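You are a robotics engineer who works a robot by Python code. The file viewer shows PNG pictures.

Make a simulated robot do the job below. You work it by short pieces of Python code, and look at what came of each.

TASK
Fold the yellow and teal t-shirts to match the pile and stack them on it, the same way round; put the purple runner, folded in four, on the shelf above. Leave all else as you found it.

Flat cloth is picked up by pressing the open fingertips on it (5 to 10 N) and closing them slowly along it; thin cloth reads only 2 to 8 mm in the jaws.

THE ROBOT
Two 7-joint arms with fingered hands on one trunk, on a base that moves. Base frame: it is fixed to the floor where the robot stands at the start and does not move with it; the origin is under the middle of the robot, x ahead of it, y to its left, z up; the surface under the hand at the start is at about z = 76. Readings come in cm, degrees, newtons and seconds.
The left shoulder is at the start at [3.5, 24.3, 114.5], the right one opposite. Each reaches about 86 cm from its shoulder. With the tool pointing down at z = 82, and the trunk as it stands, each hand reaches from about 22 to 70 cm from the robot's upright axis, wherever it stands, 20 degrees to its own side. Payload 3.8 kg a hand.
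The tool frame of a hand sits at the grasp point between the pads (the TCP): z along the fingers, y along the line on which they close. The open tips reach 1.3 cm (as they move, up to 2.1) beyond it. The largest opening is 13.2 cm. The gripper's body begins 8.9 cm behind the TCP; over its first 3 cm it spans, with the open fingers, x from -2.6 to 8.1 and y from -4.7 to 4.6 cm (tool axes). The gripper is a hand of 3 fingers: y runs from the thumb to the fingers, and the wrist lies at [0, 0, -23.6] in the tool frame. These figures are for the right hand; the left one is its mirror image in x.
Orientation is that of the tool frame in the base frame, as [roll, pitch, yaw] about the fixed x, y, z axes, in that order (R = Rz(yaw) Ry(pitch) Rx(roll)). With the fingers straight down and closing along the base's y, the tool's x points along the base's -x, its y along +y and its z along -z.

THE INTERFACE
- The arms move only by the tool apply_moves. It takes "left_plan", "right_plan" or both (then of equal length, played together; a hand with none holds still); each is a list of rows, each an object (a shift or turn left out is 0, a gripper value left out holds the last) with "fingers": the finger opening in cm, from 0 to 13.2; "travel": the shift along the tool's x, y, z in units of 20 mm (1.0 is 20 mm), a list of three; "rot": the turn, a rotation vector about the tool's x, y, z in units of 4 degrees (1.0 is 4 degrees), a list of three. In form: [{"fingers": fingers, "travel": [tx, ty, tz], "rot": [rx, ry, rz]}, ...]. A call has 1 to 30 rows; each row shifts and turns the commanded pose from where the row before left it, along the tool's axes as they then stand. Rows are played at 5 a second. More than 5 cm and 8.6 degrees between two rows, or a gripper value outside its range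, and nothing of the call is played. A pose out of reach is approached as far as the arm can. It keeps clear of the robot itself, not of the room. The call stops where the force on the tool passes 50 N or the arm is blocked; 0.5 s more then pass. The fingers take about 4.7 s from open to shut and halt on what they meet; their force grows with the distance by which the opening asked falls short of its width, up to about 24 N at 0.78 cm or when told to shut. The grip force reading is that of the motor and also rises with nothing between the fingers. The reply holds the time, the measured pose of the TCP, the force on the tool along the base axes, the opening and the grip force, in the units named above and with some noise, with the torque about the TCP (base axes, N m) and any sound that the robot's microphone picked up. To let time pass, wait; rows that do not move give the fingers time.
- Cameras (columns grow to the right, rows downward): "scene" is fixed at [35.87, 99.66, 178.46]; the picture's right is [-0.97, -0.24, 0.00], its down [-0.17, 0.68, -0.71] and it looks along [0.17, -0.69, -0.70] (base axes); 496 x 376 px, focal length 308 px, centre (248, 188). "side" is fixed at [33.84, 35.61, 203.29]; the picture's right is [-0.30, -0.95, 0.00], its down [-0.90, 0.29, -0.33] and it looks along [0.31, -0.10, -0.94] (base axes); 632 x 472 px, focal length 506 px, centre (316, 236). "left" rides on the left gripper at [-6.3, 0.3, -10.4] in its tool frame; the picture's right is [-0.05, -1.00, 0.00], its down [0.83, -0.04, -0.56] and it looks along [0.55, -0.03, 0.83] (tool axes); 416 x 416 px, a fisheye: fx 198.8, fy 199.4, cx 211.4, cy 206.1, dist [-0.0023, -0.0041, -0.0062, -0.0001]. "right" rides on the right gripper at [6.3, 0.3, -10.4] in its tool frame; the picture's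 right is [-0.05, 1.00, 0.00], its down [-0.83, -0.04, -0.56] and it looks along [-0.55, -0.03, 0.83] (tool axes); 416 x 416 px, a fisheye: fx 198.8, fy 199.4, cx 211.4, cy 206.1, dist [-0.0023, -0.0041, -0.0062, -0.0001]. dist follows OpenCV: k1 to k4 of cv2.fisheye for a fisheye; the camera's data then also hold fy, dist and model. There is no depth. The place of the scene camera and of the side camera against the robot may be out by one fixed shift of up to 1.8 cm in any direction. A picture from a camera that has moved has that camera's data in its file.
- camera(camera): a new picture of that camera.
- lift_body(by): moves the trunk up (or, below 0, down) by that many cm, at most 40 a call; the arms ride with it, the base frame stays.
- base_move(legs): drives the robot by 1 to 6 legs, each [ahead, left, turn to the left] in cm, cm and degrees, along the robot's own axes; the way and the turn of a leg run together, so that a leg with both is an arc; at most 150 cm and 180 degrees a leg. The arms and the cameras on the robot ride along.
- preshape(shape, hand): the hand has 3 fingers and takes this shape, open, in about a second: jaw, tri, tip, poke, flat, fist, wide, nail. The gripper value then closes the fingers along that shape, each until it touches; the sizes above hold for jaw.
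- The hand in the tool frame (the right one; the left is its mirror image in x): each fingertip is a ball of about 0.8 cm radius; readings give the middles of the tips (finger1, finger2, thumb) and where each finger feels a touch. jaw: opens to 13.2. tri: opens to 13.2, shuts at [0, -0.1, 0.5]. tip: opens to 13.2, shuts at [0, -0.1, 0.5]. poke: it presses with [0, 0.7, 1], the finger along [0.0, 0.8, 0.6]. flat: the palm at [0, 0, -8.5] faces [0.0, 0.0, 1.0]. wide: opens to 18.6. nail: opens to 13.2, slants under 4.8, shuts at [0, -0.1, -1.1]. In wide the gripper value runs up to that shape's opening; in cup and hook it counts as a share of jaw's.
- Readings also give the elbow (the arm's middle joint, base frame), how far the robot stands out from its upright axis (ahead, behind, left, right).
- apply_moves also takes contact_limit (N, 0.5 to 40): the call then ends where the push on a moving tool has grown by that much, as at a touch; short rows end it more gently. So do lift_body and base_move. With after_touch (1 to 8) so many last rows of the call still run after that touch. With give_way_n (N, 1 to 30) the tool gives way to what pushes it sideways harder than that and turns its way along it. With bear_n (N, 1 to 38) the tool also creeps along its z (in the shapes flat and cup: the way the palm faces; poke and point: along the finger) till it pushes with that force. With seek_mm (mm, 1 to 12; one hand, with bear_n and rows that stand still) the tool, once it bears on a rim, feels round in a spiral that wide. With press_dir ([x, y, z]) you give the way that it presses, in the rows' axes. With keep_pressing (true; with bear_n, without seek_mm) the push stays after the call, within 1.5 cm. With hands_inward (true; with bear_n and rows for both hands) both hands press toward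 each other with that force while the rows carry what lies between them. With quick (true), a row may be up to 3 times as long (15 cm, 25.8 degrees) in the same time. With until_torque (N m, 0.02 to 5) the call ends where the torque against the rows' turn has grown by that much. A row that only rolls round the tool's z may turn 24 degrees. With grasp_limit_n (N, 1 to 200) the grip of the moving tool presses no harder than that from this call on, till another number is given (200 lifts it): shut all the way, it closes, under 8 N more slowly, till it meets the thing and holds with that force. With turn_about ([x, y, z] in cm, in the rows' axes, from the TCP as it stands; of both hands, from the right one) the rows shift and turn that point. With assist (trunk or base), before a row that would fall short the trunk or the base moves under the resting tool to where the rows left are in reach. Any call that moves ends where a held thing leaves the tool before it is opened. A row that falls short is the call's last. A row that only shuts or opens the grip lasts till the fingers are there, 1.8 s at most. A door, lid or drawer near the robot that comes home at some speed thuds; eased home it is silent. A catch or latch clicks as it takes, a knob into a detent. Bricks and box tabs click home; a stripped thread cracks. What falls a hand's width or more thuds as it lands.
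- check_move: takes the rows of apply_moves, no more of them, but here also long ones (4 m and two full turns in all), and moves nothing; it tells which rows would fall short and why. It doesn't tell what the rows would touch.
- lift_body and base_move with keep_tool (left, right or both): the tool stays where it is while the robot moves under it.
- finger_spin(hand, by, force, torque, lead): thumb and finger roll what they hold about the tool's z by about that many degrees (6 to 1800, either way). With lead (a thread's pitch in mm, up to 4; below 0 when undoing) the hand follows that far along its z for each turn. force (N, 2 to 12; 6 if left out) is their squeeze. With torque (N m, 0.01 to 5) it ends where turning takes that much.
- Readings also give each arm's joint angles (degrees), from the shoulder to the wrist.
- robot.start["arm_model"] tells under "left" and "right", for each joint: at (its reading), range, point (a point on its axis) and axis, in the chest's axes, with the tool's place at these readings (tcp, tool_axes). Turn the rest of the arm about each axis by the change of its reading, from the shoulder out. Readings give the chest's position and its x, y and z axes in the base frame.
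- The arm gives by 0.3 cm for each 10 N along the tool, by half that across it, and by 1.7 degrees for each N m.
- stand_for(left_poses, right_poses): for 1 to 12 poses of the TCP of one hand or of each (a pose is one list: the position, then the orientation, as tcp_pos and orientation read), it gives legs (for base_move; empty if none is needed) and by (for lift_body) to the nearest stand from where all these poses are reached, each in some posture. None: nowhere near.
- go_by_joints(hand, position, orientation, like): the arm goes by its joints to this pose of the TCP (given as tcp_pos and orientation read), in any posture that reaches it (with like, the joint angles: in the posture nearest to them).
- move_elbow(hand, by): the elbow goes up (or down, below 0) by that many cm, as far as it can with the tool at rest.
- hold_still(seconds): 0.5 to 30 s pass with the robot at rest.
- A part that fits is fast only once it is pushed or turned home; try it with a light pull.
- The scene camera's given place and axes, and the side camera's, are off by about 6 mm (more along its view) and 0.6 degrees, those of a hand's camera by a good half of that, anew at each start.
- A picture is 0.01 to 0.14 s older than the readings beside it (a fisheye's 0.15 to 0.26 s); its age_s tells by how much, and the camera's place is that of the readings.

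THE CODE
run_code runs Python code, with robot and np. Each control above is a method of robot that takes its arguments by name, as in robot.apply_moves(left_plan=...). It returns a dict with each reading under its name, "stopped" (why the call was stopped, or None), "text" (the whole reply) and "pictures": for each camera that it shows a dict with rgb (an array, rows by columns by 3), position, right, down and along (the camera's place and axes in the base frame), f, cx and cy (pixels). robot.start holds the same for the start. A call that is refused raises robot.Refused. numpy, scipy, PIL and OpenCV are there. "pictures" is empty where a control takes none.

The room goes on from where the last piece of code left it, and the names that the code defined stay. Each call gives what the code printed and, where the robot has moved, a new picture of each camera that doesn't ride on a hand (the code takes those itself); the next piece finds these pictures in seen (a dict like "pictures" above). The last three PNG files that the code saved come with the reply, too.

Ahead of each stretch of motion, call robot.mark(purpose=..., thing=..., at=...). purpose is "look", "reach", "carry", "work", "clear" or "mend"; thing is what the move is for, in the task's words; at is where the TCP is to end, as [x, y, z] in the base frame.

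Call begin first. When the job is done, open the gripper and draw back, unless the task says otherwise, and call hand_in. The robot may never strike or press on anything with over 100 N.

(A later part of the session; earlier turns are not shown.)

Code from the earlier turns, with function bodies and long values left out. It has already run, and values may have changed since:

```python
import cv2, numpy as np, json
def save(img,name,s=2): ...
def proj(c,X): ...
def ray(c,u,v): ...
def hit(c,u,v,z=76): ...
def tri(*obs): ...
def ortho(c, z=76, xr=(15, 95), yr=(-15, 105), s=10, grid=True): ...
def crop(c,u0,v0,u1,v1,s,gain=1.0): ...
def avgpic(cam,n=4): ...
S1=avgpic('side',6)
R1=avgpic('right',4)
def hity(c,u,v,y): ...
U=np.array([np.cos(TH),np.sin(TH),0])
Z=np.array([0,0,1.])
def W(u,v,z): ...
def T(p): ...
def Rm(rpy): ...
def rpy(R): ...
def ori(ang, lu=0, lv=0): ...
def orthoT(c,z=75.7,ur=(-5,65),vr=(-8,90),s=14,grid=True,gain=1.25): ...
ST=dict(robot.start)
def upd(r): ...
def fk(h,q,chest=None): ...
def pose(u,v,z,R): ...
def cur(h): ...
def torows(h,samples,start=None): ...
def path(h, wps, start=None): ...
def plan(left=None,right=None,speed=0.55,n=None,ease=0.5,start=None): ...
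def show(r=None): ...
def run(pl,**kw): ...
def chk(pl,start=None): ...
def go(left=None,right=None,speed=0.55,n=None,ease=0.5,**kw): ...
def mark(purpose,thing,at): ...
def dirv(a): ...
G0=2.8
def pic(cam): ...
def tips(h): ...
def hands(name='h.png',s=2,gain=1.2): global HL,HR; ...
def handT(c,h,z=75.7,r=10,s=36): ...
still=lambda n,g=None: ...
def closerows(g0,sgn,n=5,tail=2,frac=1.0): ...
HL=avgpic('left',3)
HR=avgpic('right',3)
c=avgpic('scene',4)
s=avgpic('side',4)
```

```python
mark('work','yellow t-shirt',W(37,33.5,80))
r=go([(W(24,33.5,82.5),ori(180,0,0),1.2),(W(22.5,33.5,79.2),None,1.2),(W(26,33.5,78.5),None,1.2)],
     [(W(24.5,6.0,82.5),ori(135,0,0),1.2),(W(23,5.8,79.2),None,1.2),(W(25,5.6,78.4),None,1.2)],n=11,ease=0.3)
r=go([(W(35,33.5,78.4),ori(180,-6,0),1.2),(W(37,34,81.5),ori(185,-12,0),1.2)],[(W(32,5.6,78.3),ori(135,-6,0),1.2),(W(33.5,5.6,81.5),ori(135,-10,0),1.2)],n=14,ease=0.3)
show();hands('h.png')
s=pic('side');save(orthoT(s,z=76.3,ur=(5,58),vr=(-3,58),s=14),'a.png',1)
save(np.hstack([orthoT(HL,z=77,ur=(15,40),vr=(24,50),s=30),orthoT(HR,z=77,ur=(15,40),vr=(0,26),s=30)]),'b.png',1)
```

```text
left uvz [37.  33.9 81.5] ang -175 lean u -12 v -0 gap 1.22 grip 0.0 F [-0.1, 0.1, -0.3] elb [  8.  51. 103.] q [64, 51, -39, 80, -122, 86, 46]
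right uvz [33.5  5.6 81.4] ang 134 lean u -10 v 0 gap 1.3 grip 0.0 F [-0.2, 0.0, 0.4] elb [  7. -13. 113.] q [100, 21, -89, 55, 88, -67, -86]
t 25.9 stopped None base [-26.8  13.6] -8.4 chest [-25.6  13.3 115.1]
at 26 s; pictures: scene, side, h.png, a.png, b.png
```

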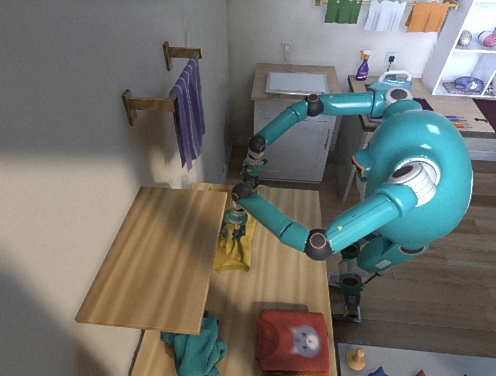

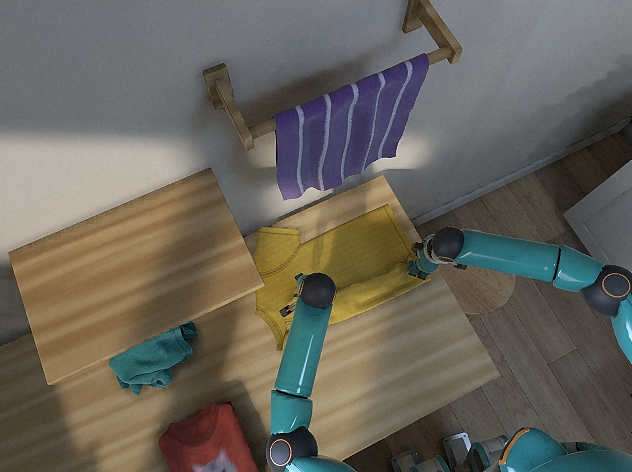

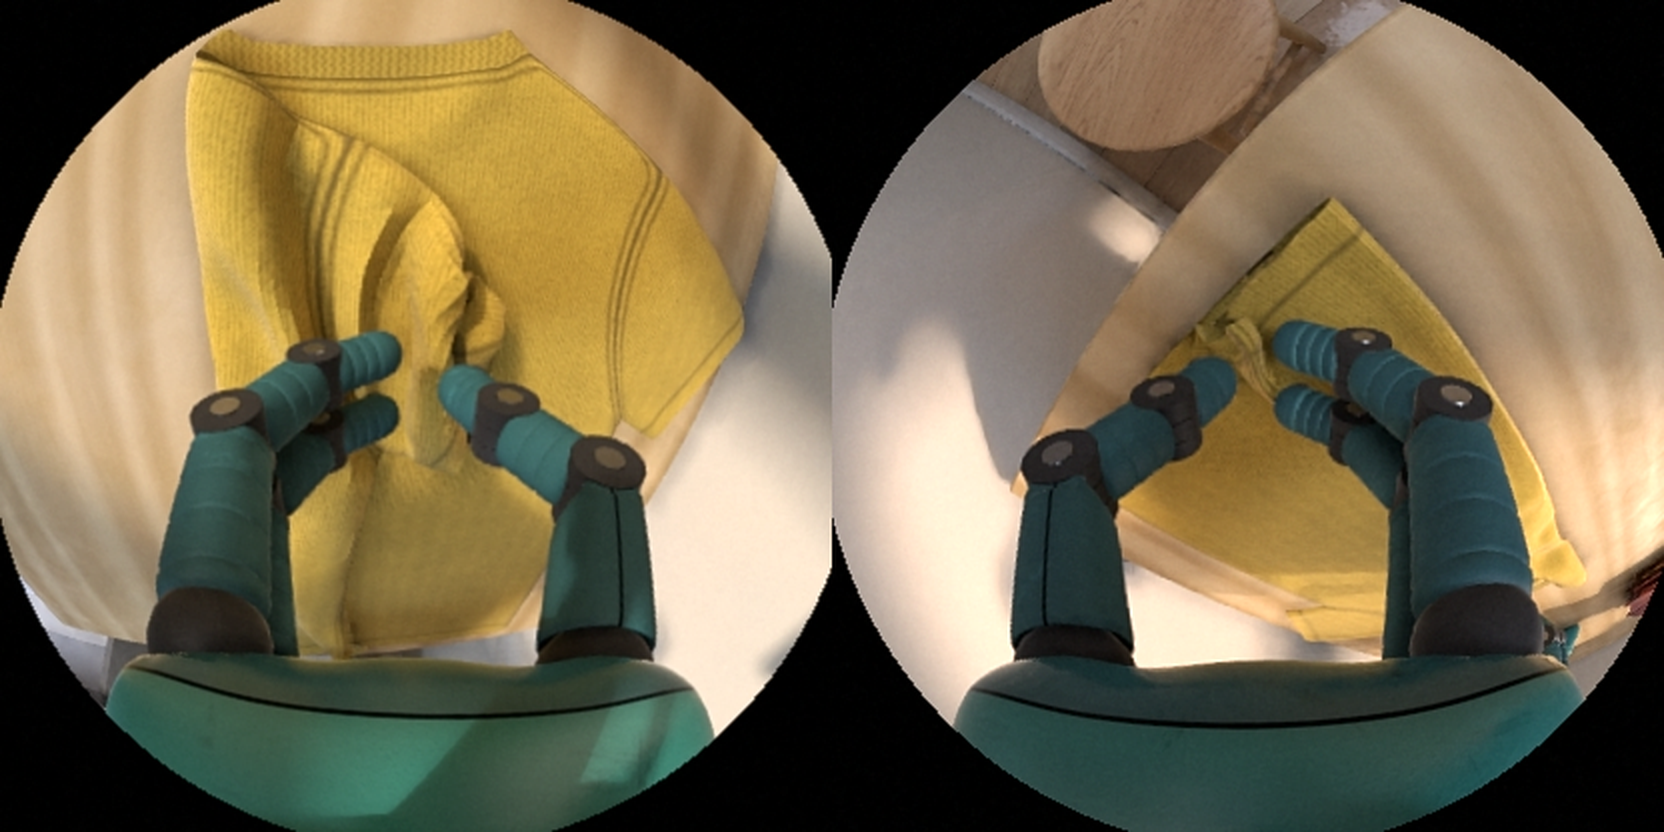

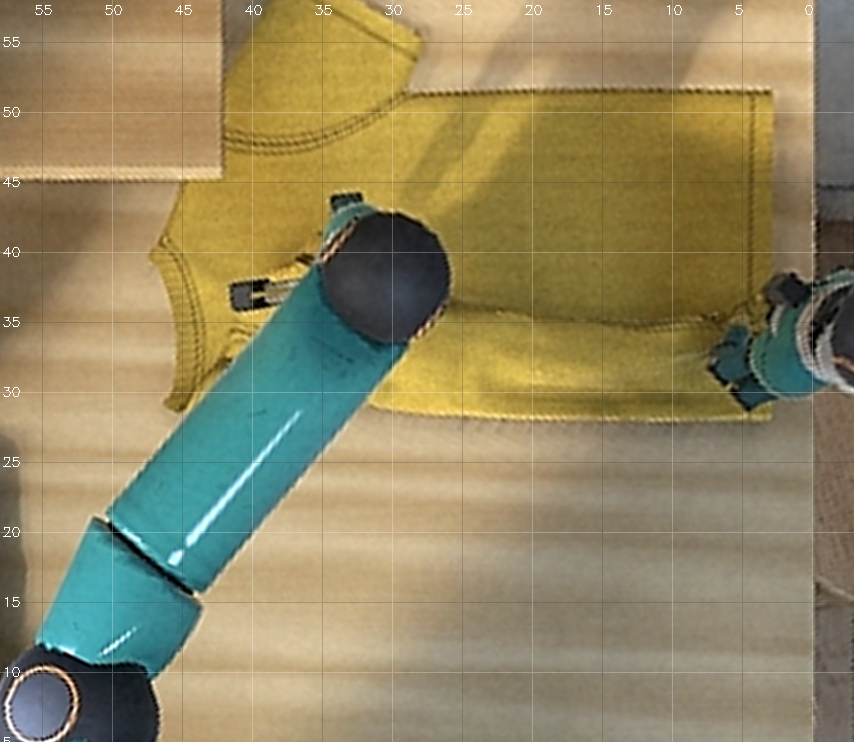

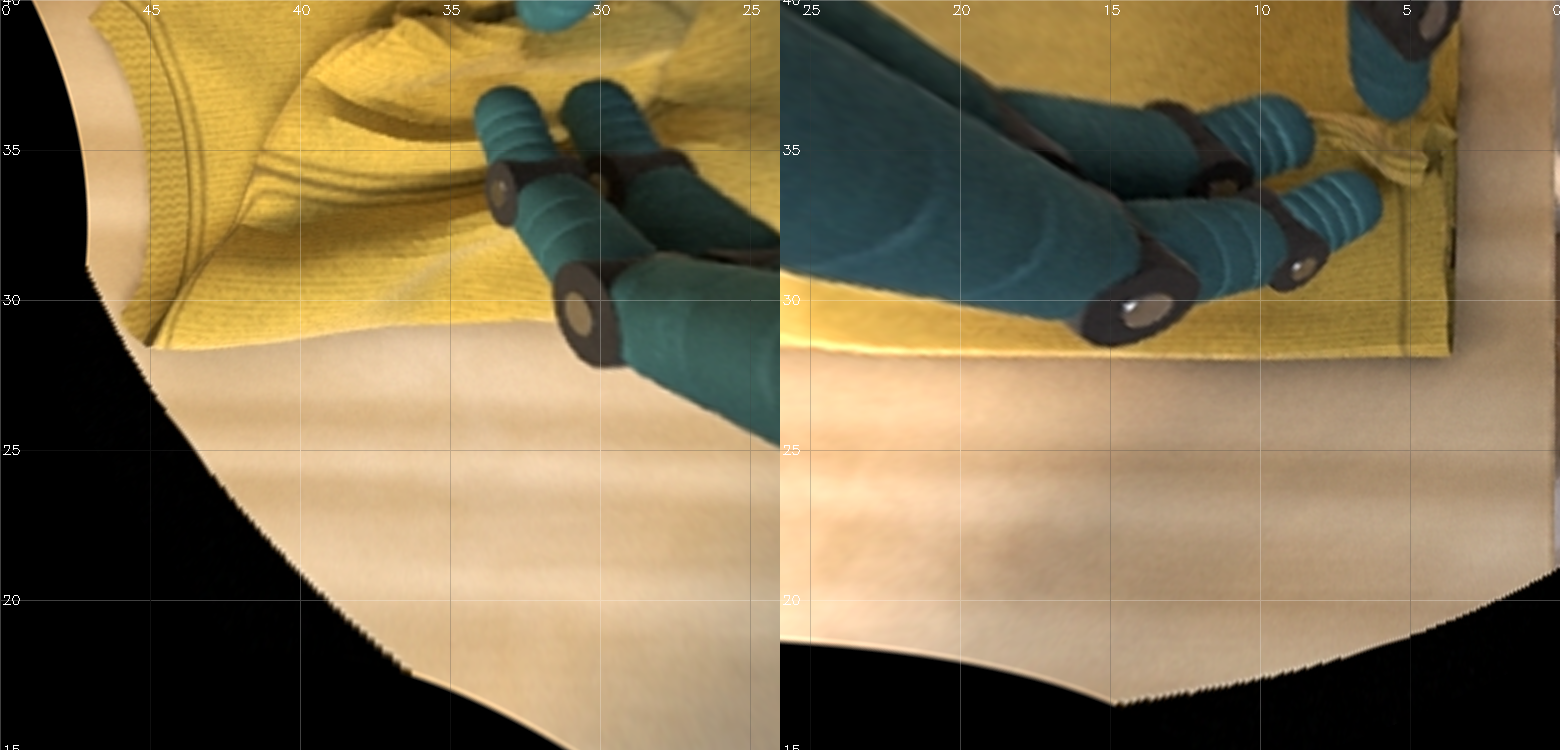

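```python
def base_to(u,v,hd=0,**kw):
    b=ST['robot x, y, heading'];tgt=W(u,v,0)[:2];d=tgt-np.array(b[:2]);turn=hd+8.4-b[2]
    a=np.radians(b[2]+turn/2);k=1 if abs(turn)<1e-3 else np.radians(turn)/2/np.sin(np.radians(turn)/2)
    leg=[float(k*(d[0]*np.cos(a)+d[1]*np.sin(a))),float(k*(-d[0]*np.sin(a)+d[1]*np.cos(a))),float(turn)]
    r=upd(robot.base_move(legs=[leg],**kw));print('leg',np.round(leg,1),r['stopped']);return r
mark('mend','yellow t-shirt',W(37.5,38,80.5))
r=base_to(-20,22,0,keep_tool='both');show()
pl=plan([(W(37.5,38,80.6),ori(180,2,0),9.0)],[(W(36,9,80.6),ori(180,3,0),5.0)],n=12);chk(pl)
```

```text
leg [6.2 8.9 8.4] None
left uvz [36.8 34.  81.5] ang -175 lean u -12 v -0 gap 1.22 grip 0.1 F [0.0, 0.0, 0.2] elb [ 12.  56. 101.] q [69, 35, -46, 86, -128, 93, 58]
right uvz [33.4  5.6 81.6] ang 135 lean u -10 v -0 gap 1.3 grip 0.0 F [-0.2, -0.4, 0.3] elb [ 14. -17. 116.] q [96, 55, -93, 96, 80, -64, -69]
t 29.0 stopped None base [-19.6  21.7] 0.0 chest [-18.9  21.8 115.1]
every row is in reach
left fingertips at the last pose, as now bent (base frame): [[58.4, 34.6, 80.2], [58.7, 32.3, 80.2], [61.4, 33.9, 80.2]]
right fingertips at the last pose, as now bent (base frame): [[61.5, 3.4, 80.2], [61.2, 5.8, 80.1], [64.2, 5.0, 80.1]]
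at 29 s; pictures: scene, side
```

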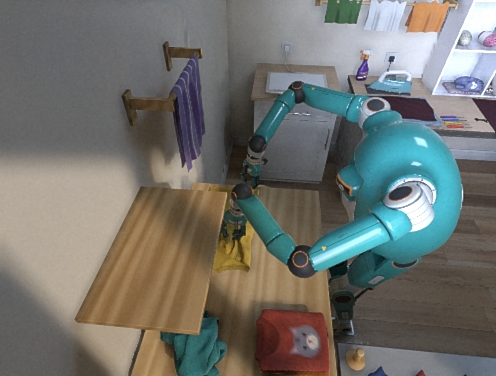

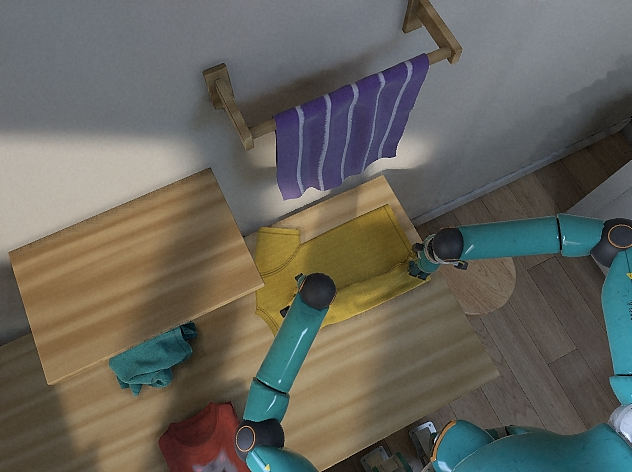

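```python
mark('mend','yellow t-shirt',W(38.2,36.5,78.2))
r=go([(W(38.2,36.5,81.2),ori(180,1,0),9.0),(W(38.2,36.5,79.0),ori(180,2,0),9.0)],[(W(36.3,11,81.2),ori(178,2,0),5.0),(W(36.3,11,79.0),ori(180,3,0),5.0)],n=15)
r=upd(robot.apply_moves(left_plan=still(6),right_plan=still(6),bear_n=4))
show();print(ST['left_wrist_torque'],ST['right_wrist_torque']);print(r['text'][:700]);print([T(p).round(1) for p in tips('left')],[T(p).round(1) for p in tips('right')])
hands()
```

```text
left uvz [38.3 36.5 78.1] ang 180 lean u 2 v 0 gap 8.6 grip 0.1 F [-0.2, 0.1, 0.6] elb [ 14.  53. 102.] q [74, 31, -47, 62, -119, 93, 38]
right uvz [36.3 11.  78.2] ang -180 lean u 3 v 0 gap 5.08 grip 0.0 F [0.2, -0.1, 1.7] elb [ 17.  -8. 112.] q [95, 36, -90, 66, 95, -72, -131]
t 34.0 stopped None base [-19.6  21.8] 0.0 chest [-18.8  21.9 115. ]
[-0.01, -0.02, -0.01] [0.01, 0.03, -0.01]
time_s: 34.0
left_tcp_pos: [60.91, 32.34, 78.06]
left_orientation: [177.9, -0.3, -81.6]
left_wrist_force: [-0.2, 0.1, 0.6]
left_mean force: [-0.01, 0.02, 0.28]
left_wrist_torque: [-0.01, -0.02, -0.01]
left_finger_gap: 8.6
left_gripper_force: 0.1
left_shape: jaw
left_fingertips: [[-1.19, 5.29, 0.55], [1.18, 5.27, 0.49], [0.1, -5.27, 0.4]]
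left_joint angles: [74.5, 30.9, -46.9, 62.0, -118.7, 93.3, 38.0]
left_elbow: [34.61, 45.1, 102.2]
right_tcp_pos: [62.71, 6.83, 78.23]
right_orientation: [177.1, -0.2, -81.4]
right_wrist_force: [0.2, -0.1, 1.7]
right_mean force: [-0.04, -0.23, 0.92]
right_wrist_torque: [0.01, 0.03, -0.01]
right_finger_gap: 5.08
right_gripper_force: 0.0
right_shape: jaw
right_
[array([33. , 37.7, 77.7]), array([33. , 35.4, 77.8]), array([43.5, 36.4, 77.5])] [array([33. ,  9.8, 77.9]), array([33. , 12.2, 77.9]), array([39.7, 11. , 77.7])]
at 34 s; pictures: scene, side, h.png
```

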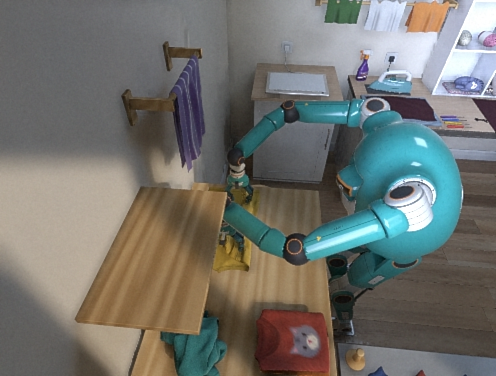

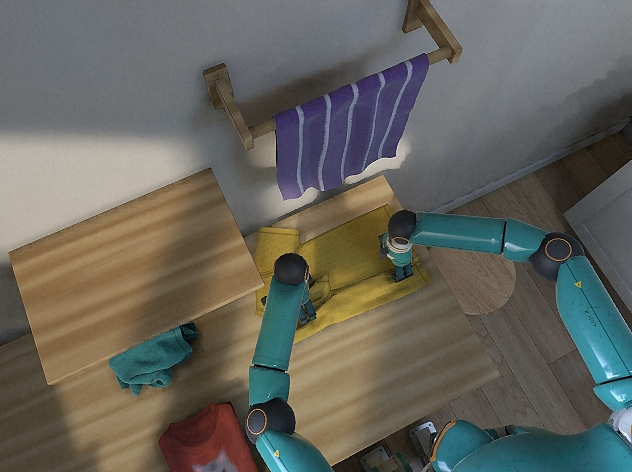

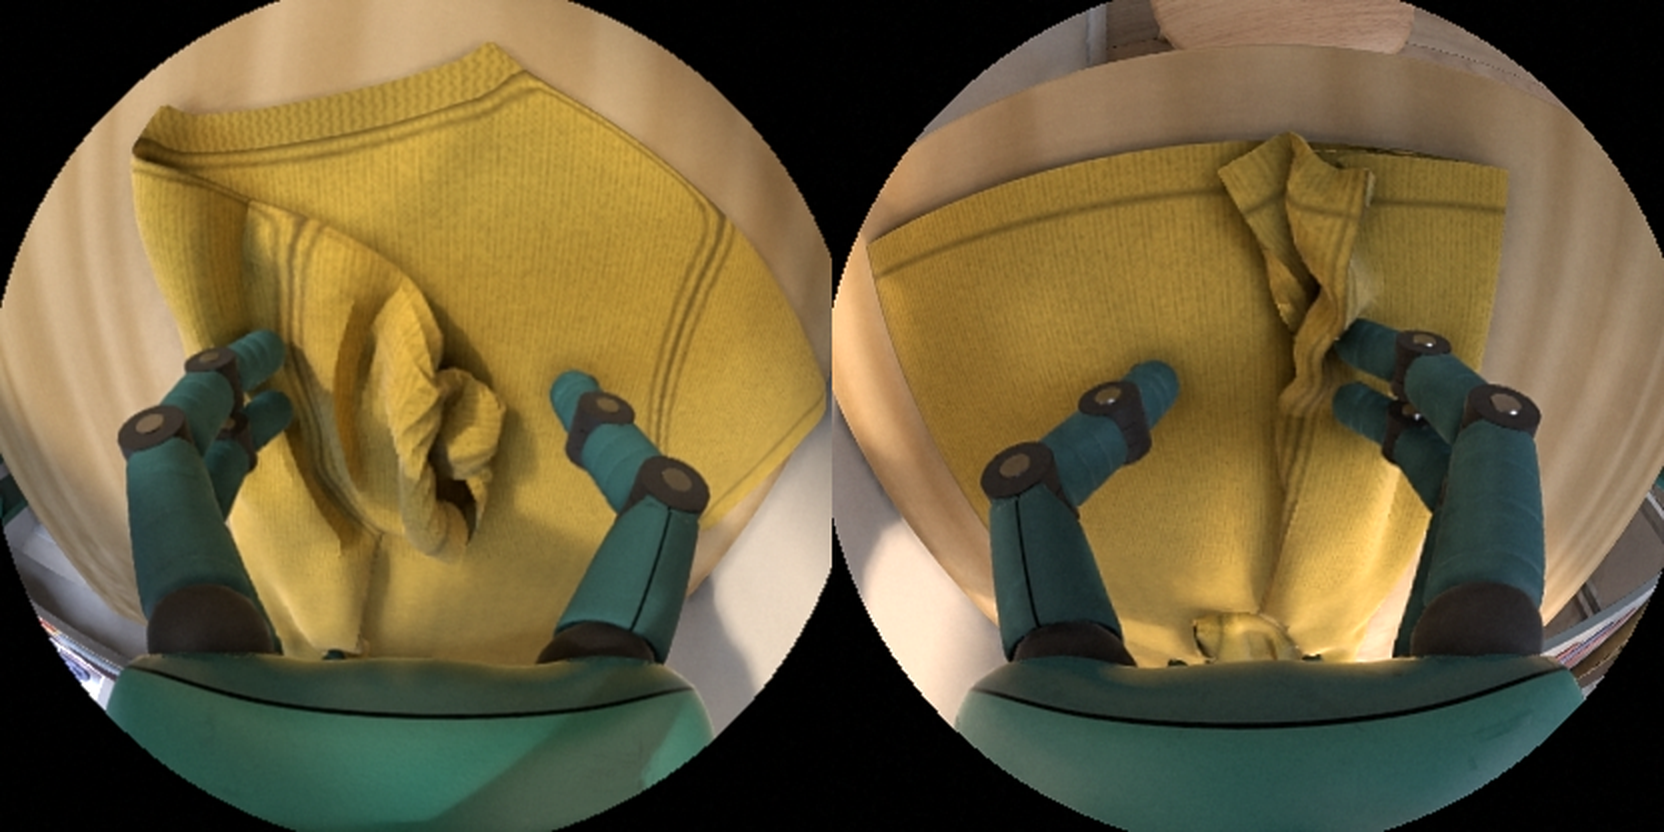

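```python
def spread(g0,dg,n=9):
    return still(5)+[{'fingers':float(min(13.2,g0+dg*(i+1)/n)),'travel':[0,dg/2/n/2,0]} for i in range(n)]+still(1)
r=upd(robot.apply_moves(left_plan=spread(9.0,4.2),right_plan=spread(5.0,3.8),bear_n=4))
show();print(ST['left_wrist_torque'],ST['right_wrist_torque'])
hands()
s=pic('side');save(orthoT(s,z=76.3,ur=(15,62),vr=(-3,58),s=14),'a.png',1)
save(np.hstack([orthoT(HL,z=76.7,ur=(20,50),vr=(24,50),s=25),orthoT(HR,z=76.7,ur=(20,50),vr=(0,26),s=25)]),'b.png',1)
```

```text
left uvz [36.2 36.5 77.8] ang 180 lean u 2 v 0 gap 13.14 grip 0.0 F [1.2, 0.0, 4.2] elb [ 13.  55. 101.] q [72, 33, -47, 70, -119, 94, 42]
right uvz [34.4 11.1 77.9] ang -180 lean u 2 v 0 gap 8.93 grip 0.0 F [0.1, -0.6, 3.7] elb [ 17. -10. 112.] q [94, 39, -90, 73, 93, -71, -127]
t 37.9 stopped None base [-19.6  21.8] 0.0 chest [-18.9  21.9 115.1]
[0.08, -0.29, -0.01] [0.11, -0.22, -0.01]
at 38 s; pictures: scene, side, h.png, a.png, b.png
```

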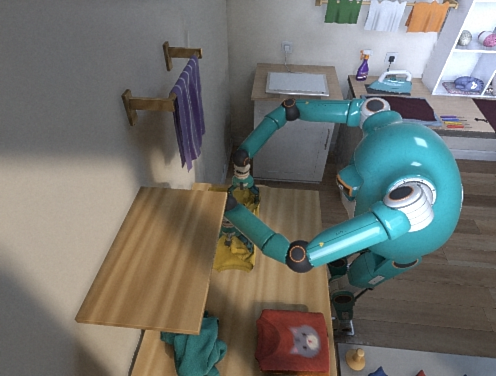

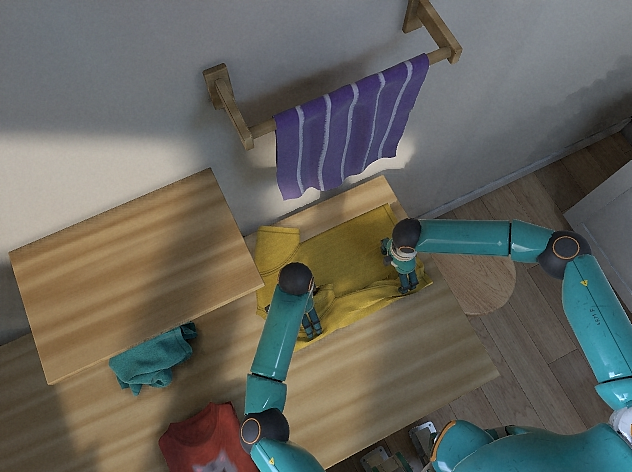

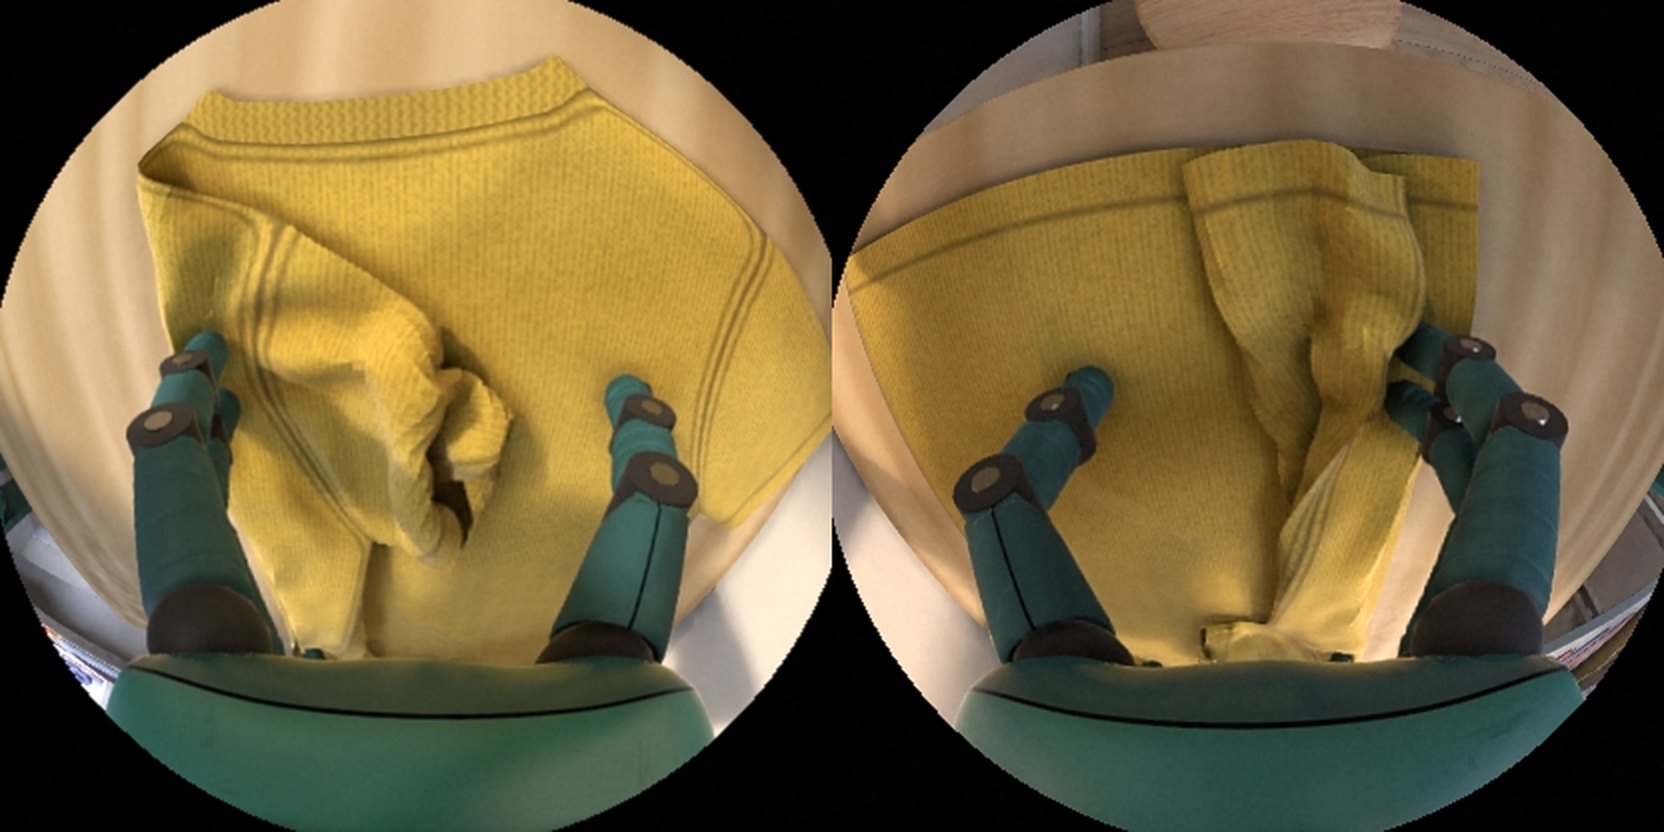

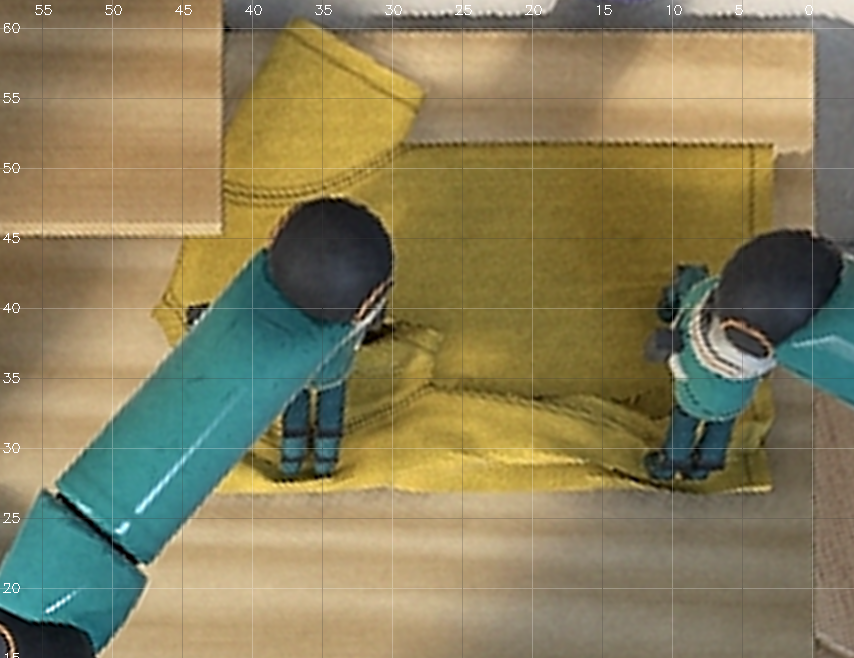

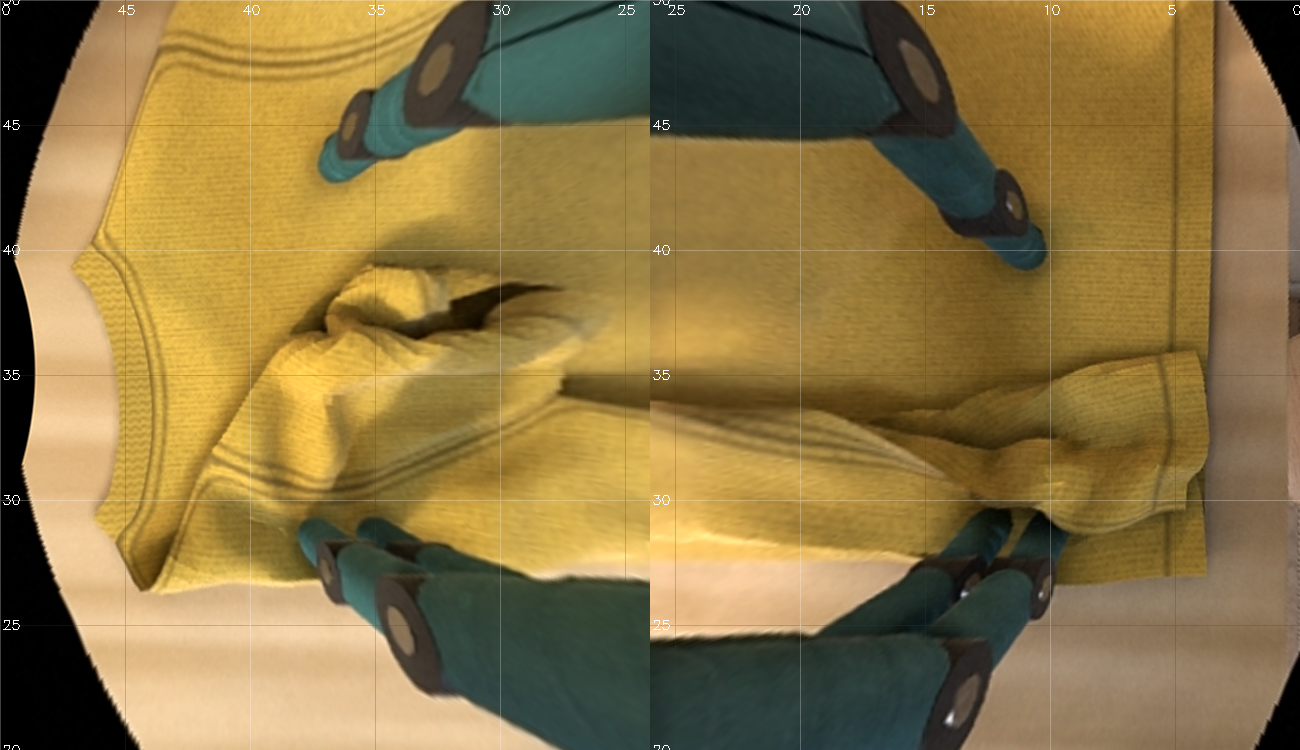

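```python
mark('work','yellow t-shirt',W(17.2,36.5,77.8))
pl_,Rl=cur('left');pr_,Rr=cur('right')
r=go([(pl_-19*U,Rl)],[(pr_-19.7*U,Rr)],n=13,ease=0.7,bear_n=4)
show()
mark('reach','yellow t-shirt',W(38.5,36.5,81))
pl_,Rl=cur('left');pr_,Rr=cur('right')
s=pic('side');save(orthoT(s,z=76.3,ur=(-2,50),vr=(-3,58),s=16),'a.png',1)
hands()
```

```text
left uvz [17.2 36.6 77.8] ang 180 lean u 2 v 0 gap 13.14 grip 0.1 F [0.8, -0.2, 2.5] elb [ 5. 63. 97.] q [53, 45, -47, 118, -120, 102, 70]
right uvz [14.6 11.1 78. ] ang -180 lean u 3 v 0 gap 8.78 grip 0.1 F [0.3, 0.0, 1.2] elb [ 14. -17. 113.] q [91, 51, -93, 121, 76, -70, -88]
t 41.0 stopped None base [-19.6  21.8] 0.0 chest [-18.8  21.8 115. ]
at 41 s; pictures: scene, side, a.png, h.png
```

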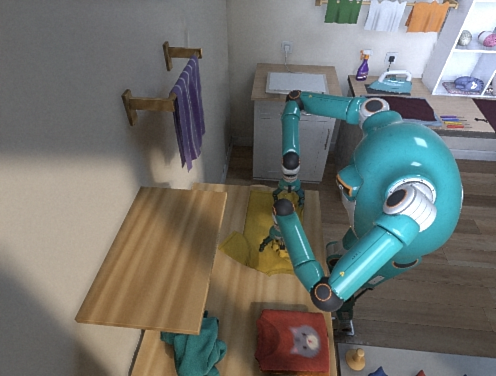

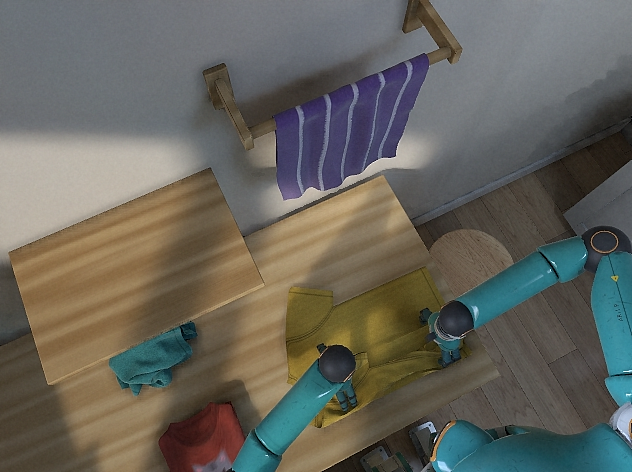

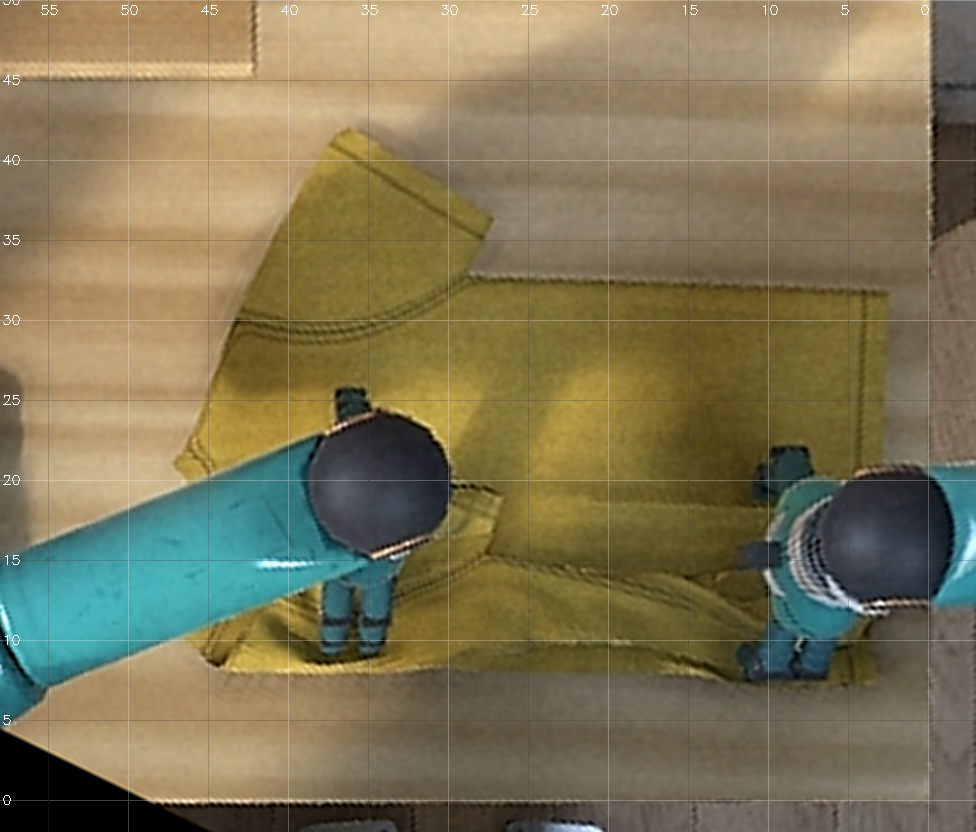

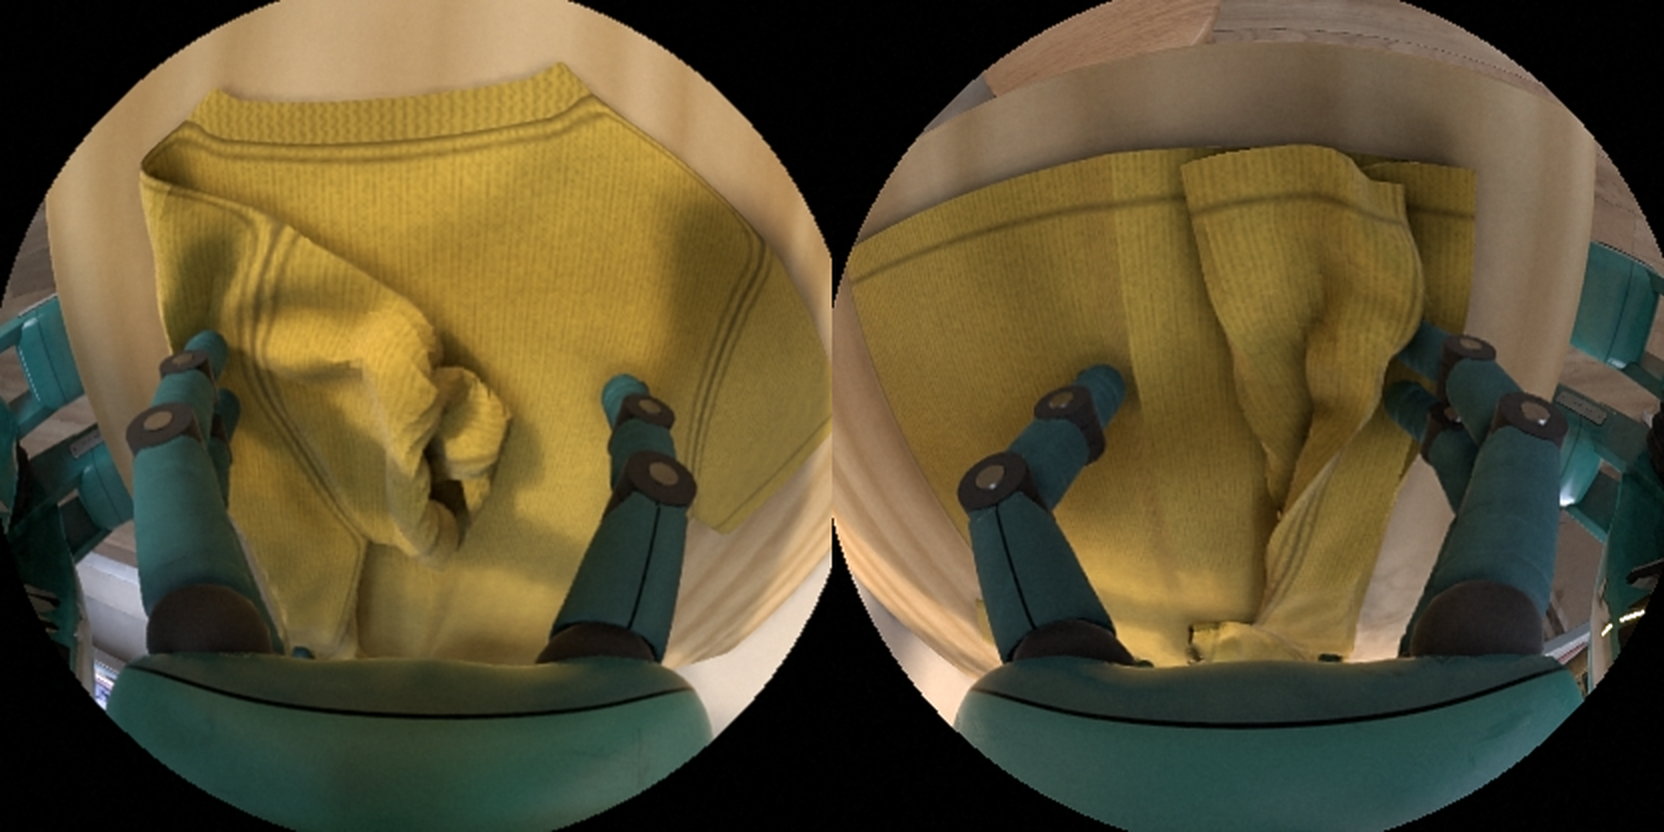

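```python
G1=2.3
pL=W(39.7,33.0,0)+dirv(152)*(0.4+(2.5+1.6)/2);pR=W(31.8,5.5,0)+dirv(180)*(0.2+(G1+1.6)/2)
mark('reach','yellow t-shirt',pL+77.7*Z)
r=go([(W(17.5,36.5,81.5),None,13.2),(W(27,35.5,82.5),ori(166),2.5),(pL+80.3*Z,ori(152),2.5)],[(W(14.9,11,81.5),None,8.8),(W(22,8,82),ori(180),G1),(pR+80.3*Z,ori(180),G1)],n=20,ease=0.3)
show();hands()
save(np.hstack([handT(HL,'left',z=76.4),handT(HR,'right',z=76.4)]),'a.png',1)
s=pic('side');save(orthoT(s,z=76.3,ur=(-2,50),vr=(-3,58),s=16),'b.png',1)
```

```text
left uvz [37.6 34.2 80.1] ang 152 lean u 0 v -0 gap 2.48 grip 0.1 F [0.1, -0.1, -0.1] elb [ 15.  54. 105.] q [80, 34, -58, 68, -110, 89, 18]
right uvz [29.6  5.5 80.2] ang 180 lean u 0 v -0 gap 2.23 grip 0.0 F [-0.1, -0.3, 0.6] elb [ 14. -18. 114.] q [93, 54, -89, 95, 88, -70, -118]
t 45.5 stopped None base [-19.6  21.8] 0.0 chest [-18.8  21.8 115. ]
Traceback (most recent call last):
  File "code21", line 7, in <module>
    save(np.hstack([handT(HL,'left',z=76.4),handT(HR,'right',z=76.4)]),'a.png',1)
         ~~~~~~~~~^^^^^^^^^^^^^^^^^^^^^^^^^^^^^^^^^^^^^^^^^^^^^^^^^^^^
ValueError: all the input array dimensions except for the concatenation axis must match exactly, but along dimension 0, the array at index 0 has size 720 and the array at index 1 has size 721
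at 45 s; pictures: scene, side, h.png
```

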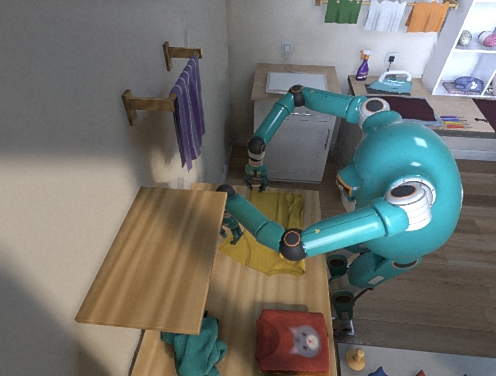

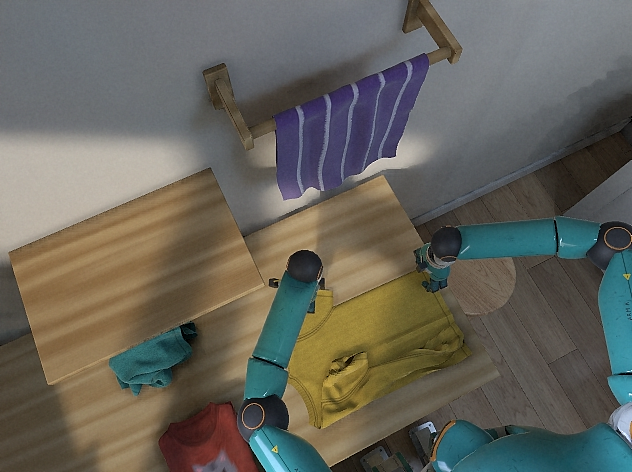

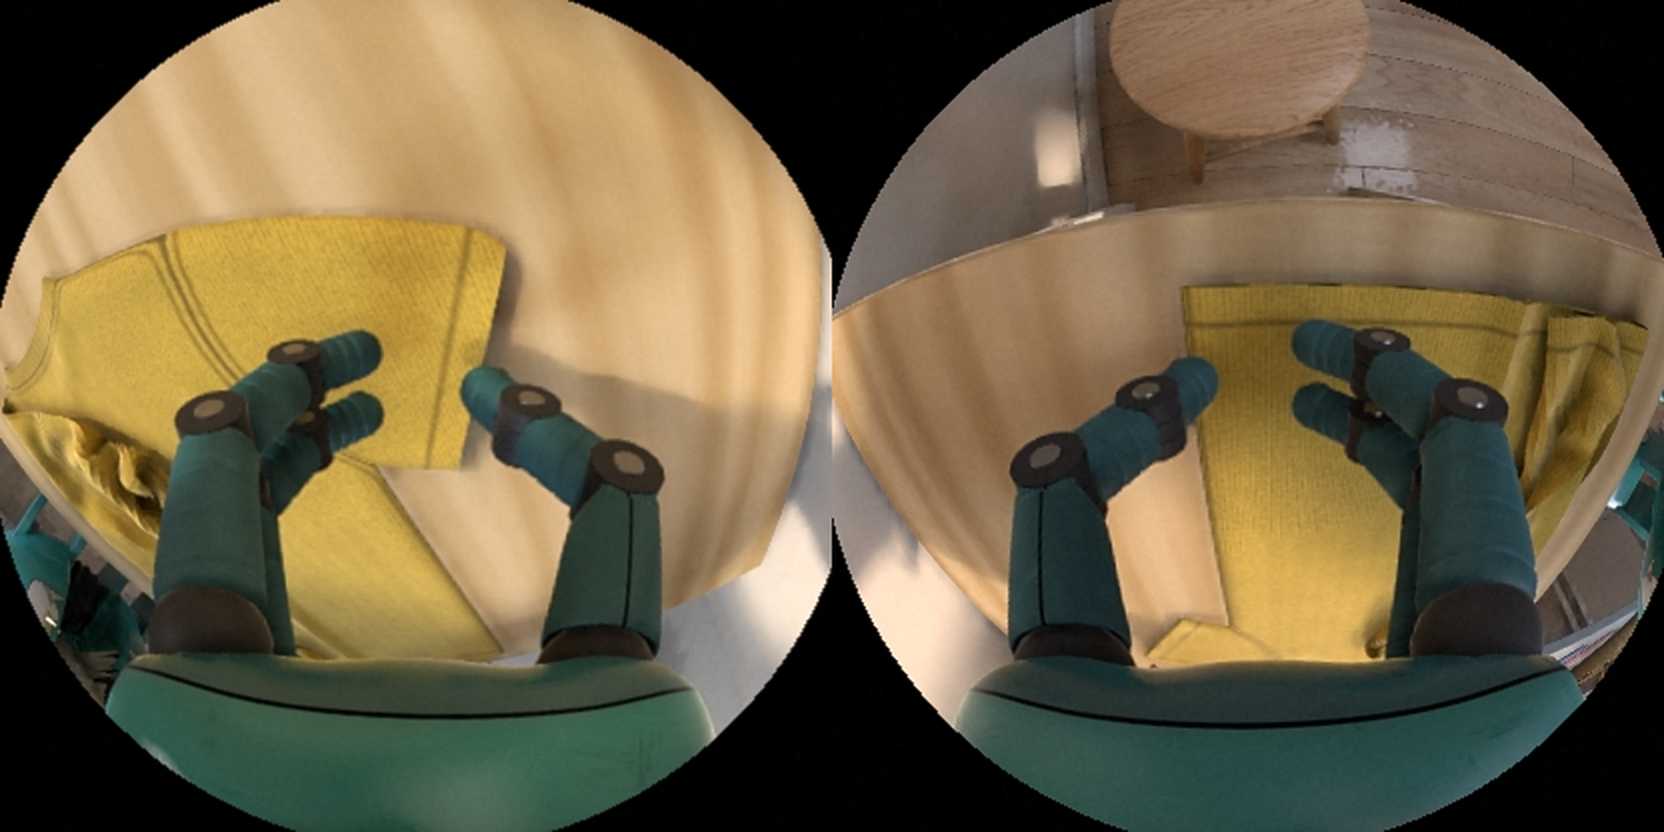

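```python
def hs(*ims):
    h=max(i.shape[0] for i in ims)
    return np.hstack([np.pad(i,((0,h-i.shape[0]),(0,0),(0,0))) for i in ims])
save(hs(handT(HL,'left',z=76.5),handT(HR,'right',z=76.4)),'a.png',1)
s=pic('side');save(orthoT(s,z=76.3,ur=(-2,50),vr=(-3,58),s=16),'b.png',1)
```

```text
at 45 s; pictures: a.png, b.png
```

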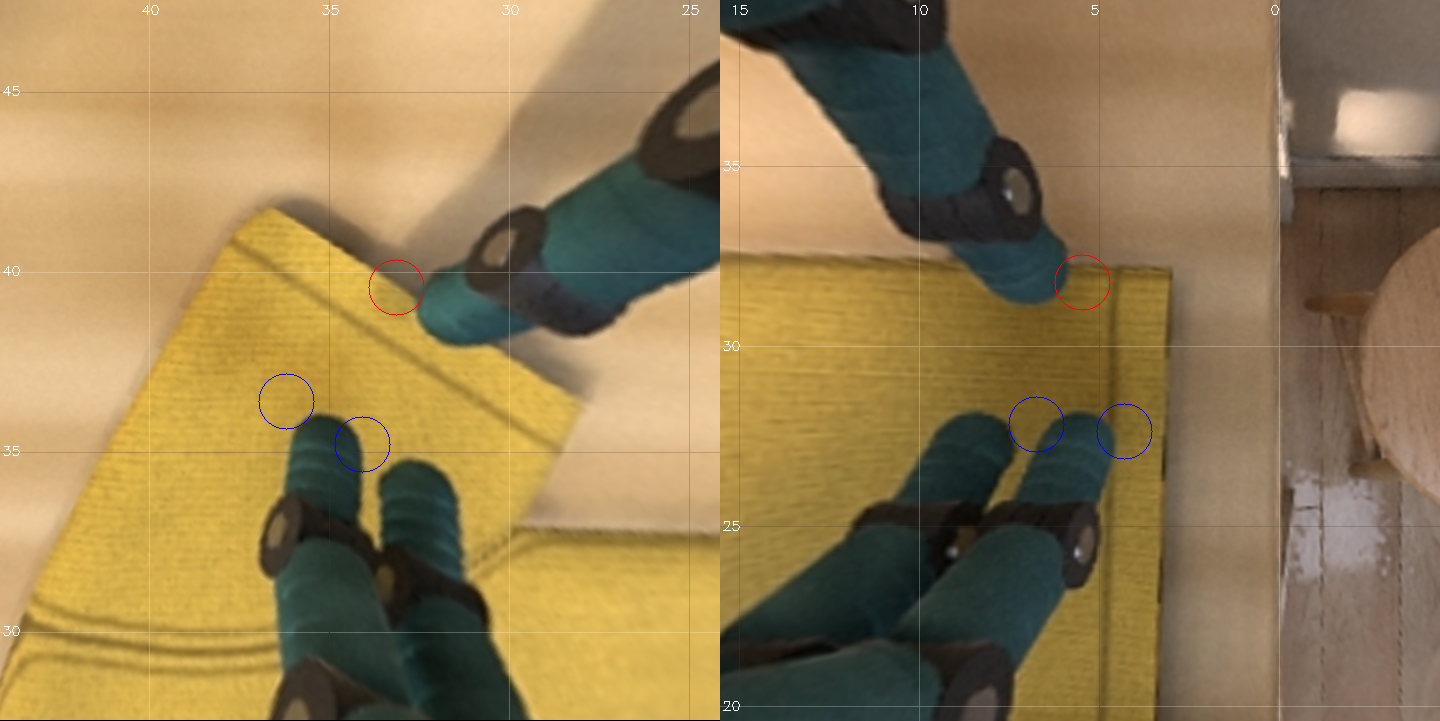

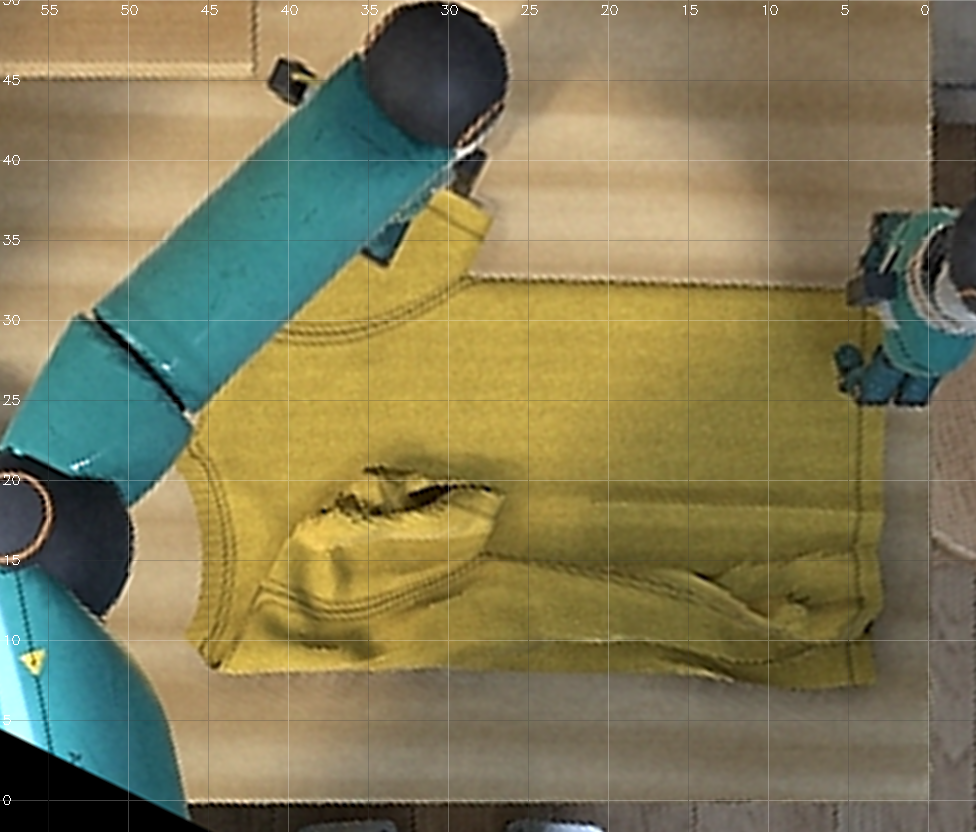

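```python
pL=pL+0.3*dirv(152);pR=pR+0.1*U
mark('reach','yellow t-shirt',pL+77.5*Z)
r=go([(pL+77.85*Z,ori(152),2.5)],[(pR+77.85*Z,ori(180),G1)],n=3)
r=upd(robot.apply_moves(left_plan=still(4),right_plan=still(4),bear_n=7));show()
r=upd(robot.apply_moves(left_plan=closerows(2.5,1,frac=0.8),right_plan=closerows(G1,1,frac=0.8),bear_n=7))
show();hands()
```

```text
left uvz [37.3 34.3 77.7] ang 152 lean u -0 v -0 gap 2.48 grip 0.0 F [0.5, 1.0, 6.9] elb [ 15.  54. 104.] q [78, 34, -59, 67, -112, 86, 18]
right uvz [29.7  5.5 77.8] ang 180 lean u -0 v -0 gap 2.52 grip 0.9 F [-0.7, -1.0, 7.2] elb [ 14. -17. 113.] q [91, 52, -90, 93, 86, -68, -119]
t 48.1 stopped None base [-19.6  21.8] 0.0 chest [-18.9  21.9 115. ]
left uvz [36.6 34.7 77.4] ang 152 lean u -0 v -0 gap 0.97 grip 23.5 F [1.6, -0.3, 10.0] elb [ 14.  54. 104.] q [77, 35, -59, 70, -112, 86, 19]
right uvz [29.1  5.5 77.5] ang 180 lean u -0 v -0 gap 0.9 grip 24.1 F [1.6, -0.8, 8.4] elb [ 14. -18. 113.] q [90, 53, -90, 95, 84, -67, -117]
t 50.0 stopped None base [-19.6  21.8] 0.0 chest [-18.9  21.8 115. ]
at 50 s; pictures: scene, side, h.png
```

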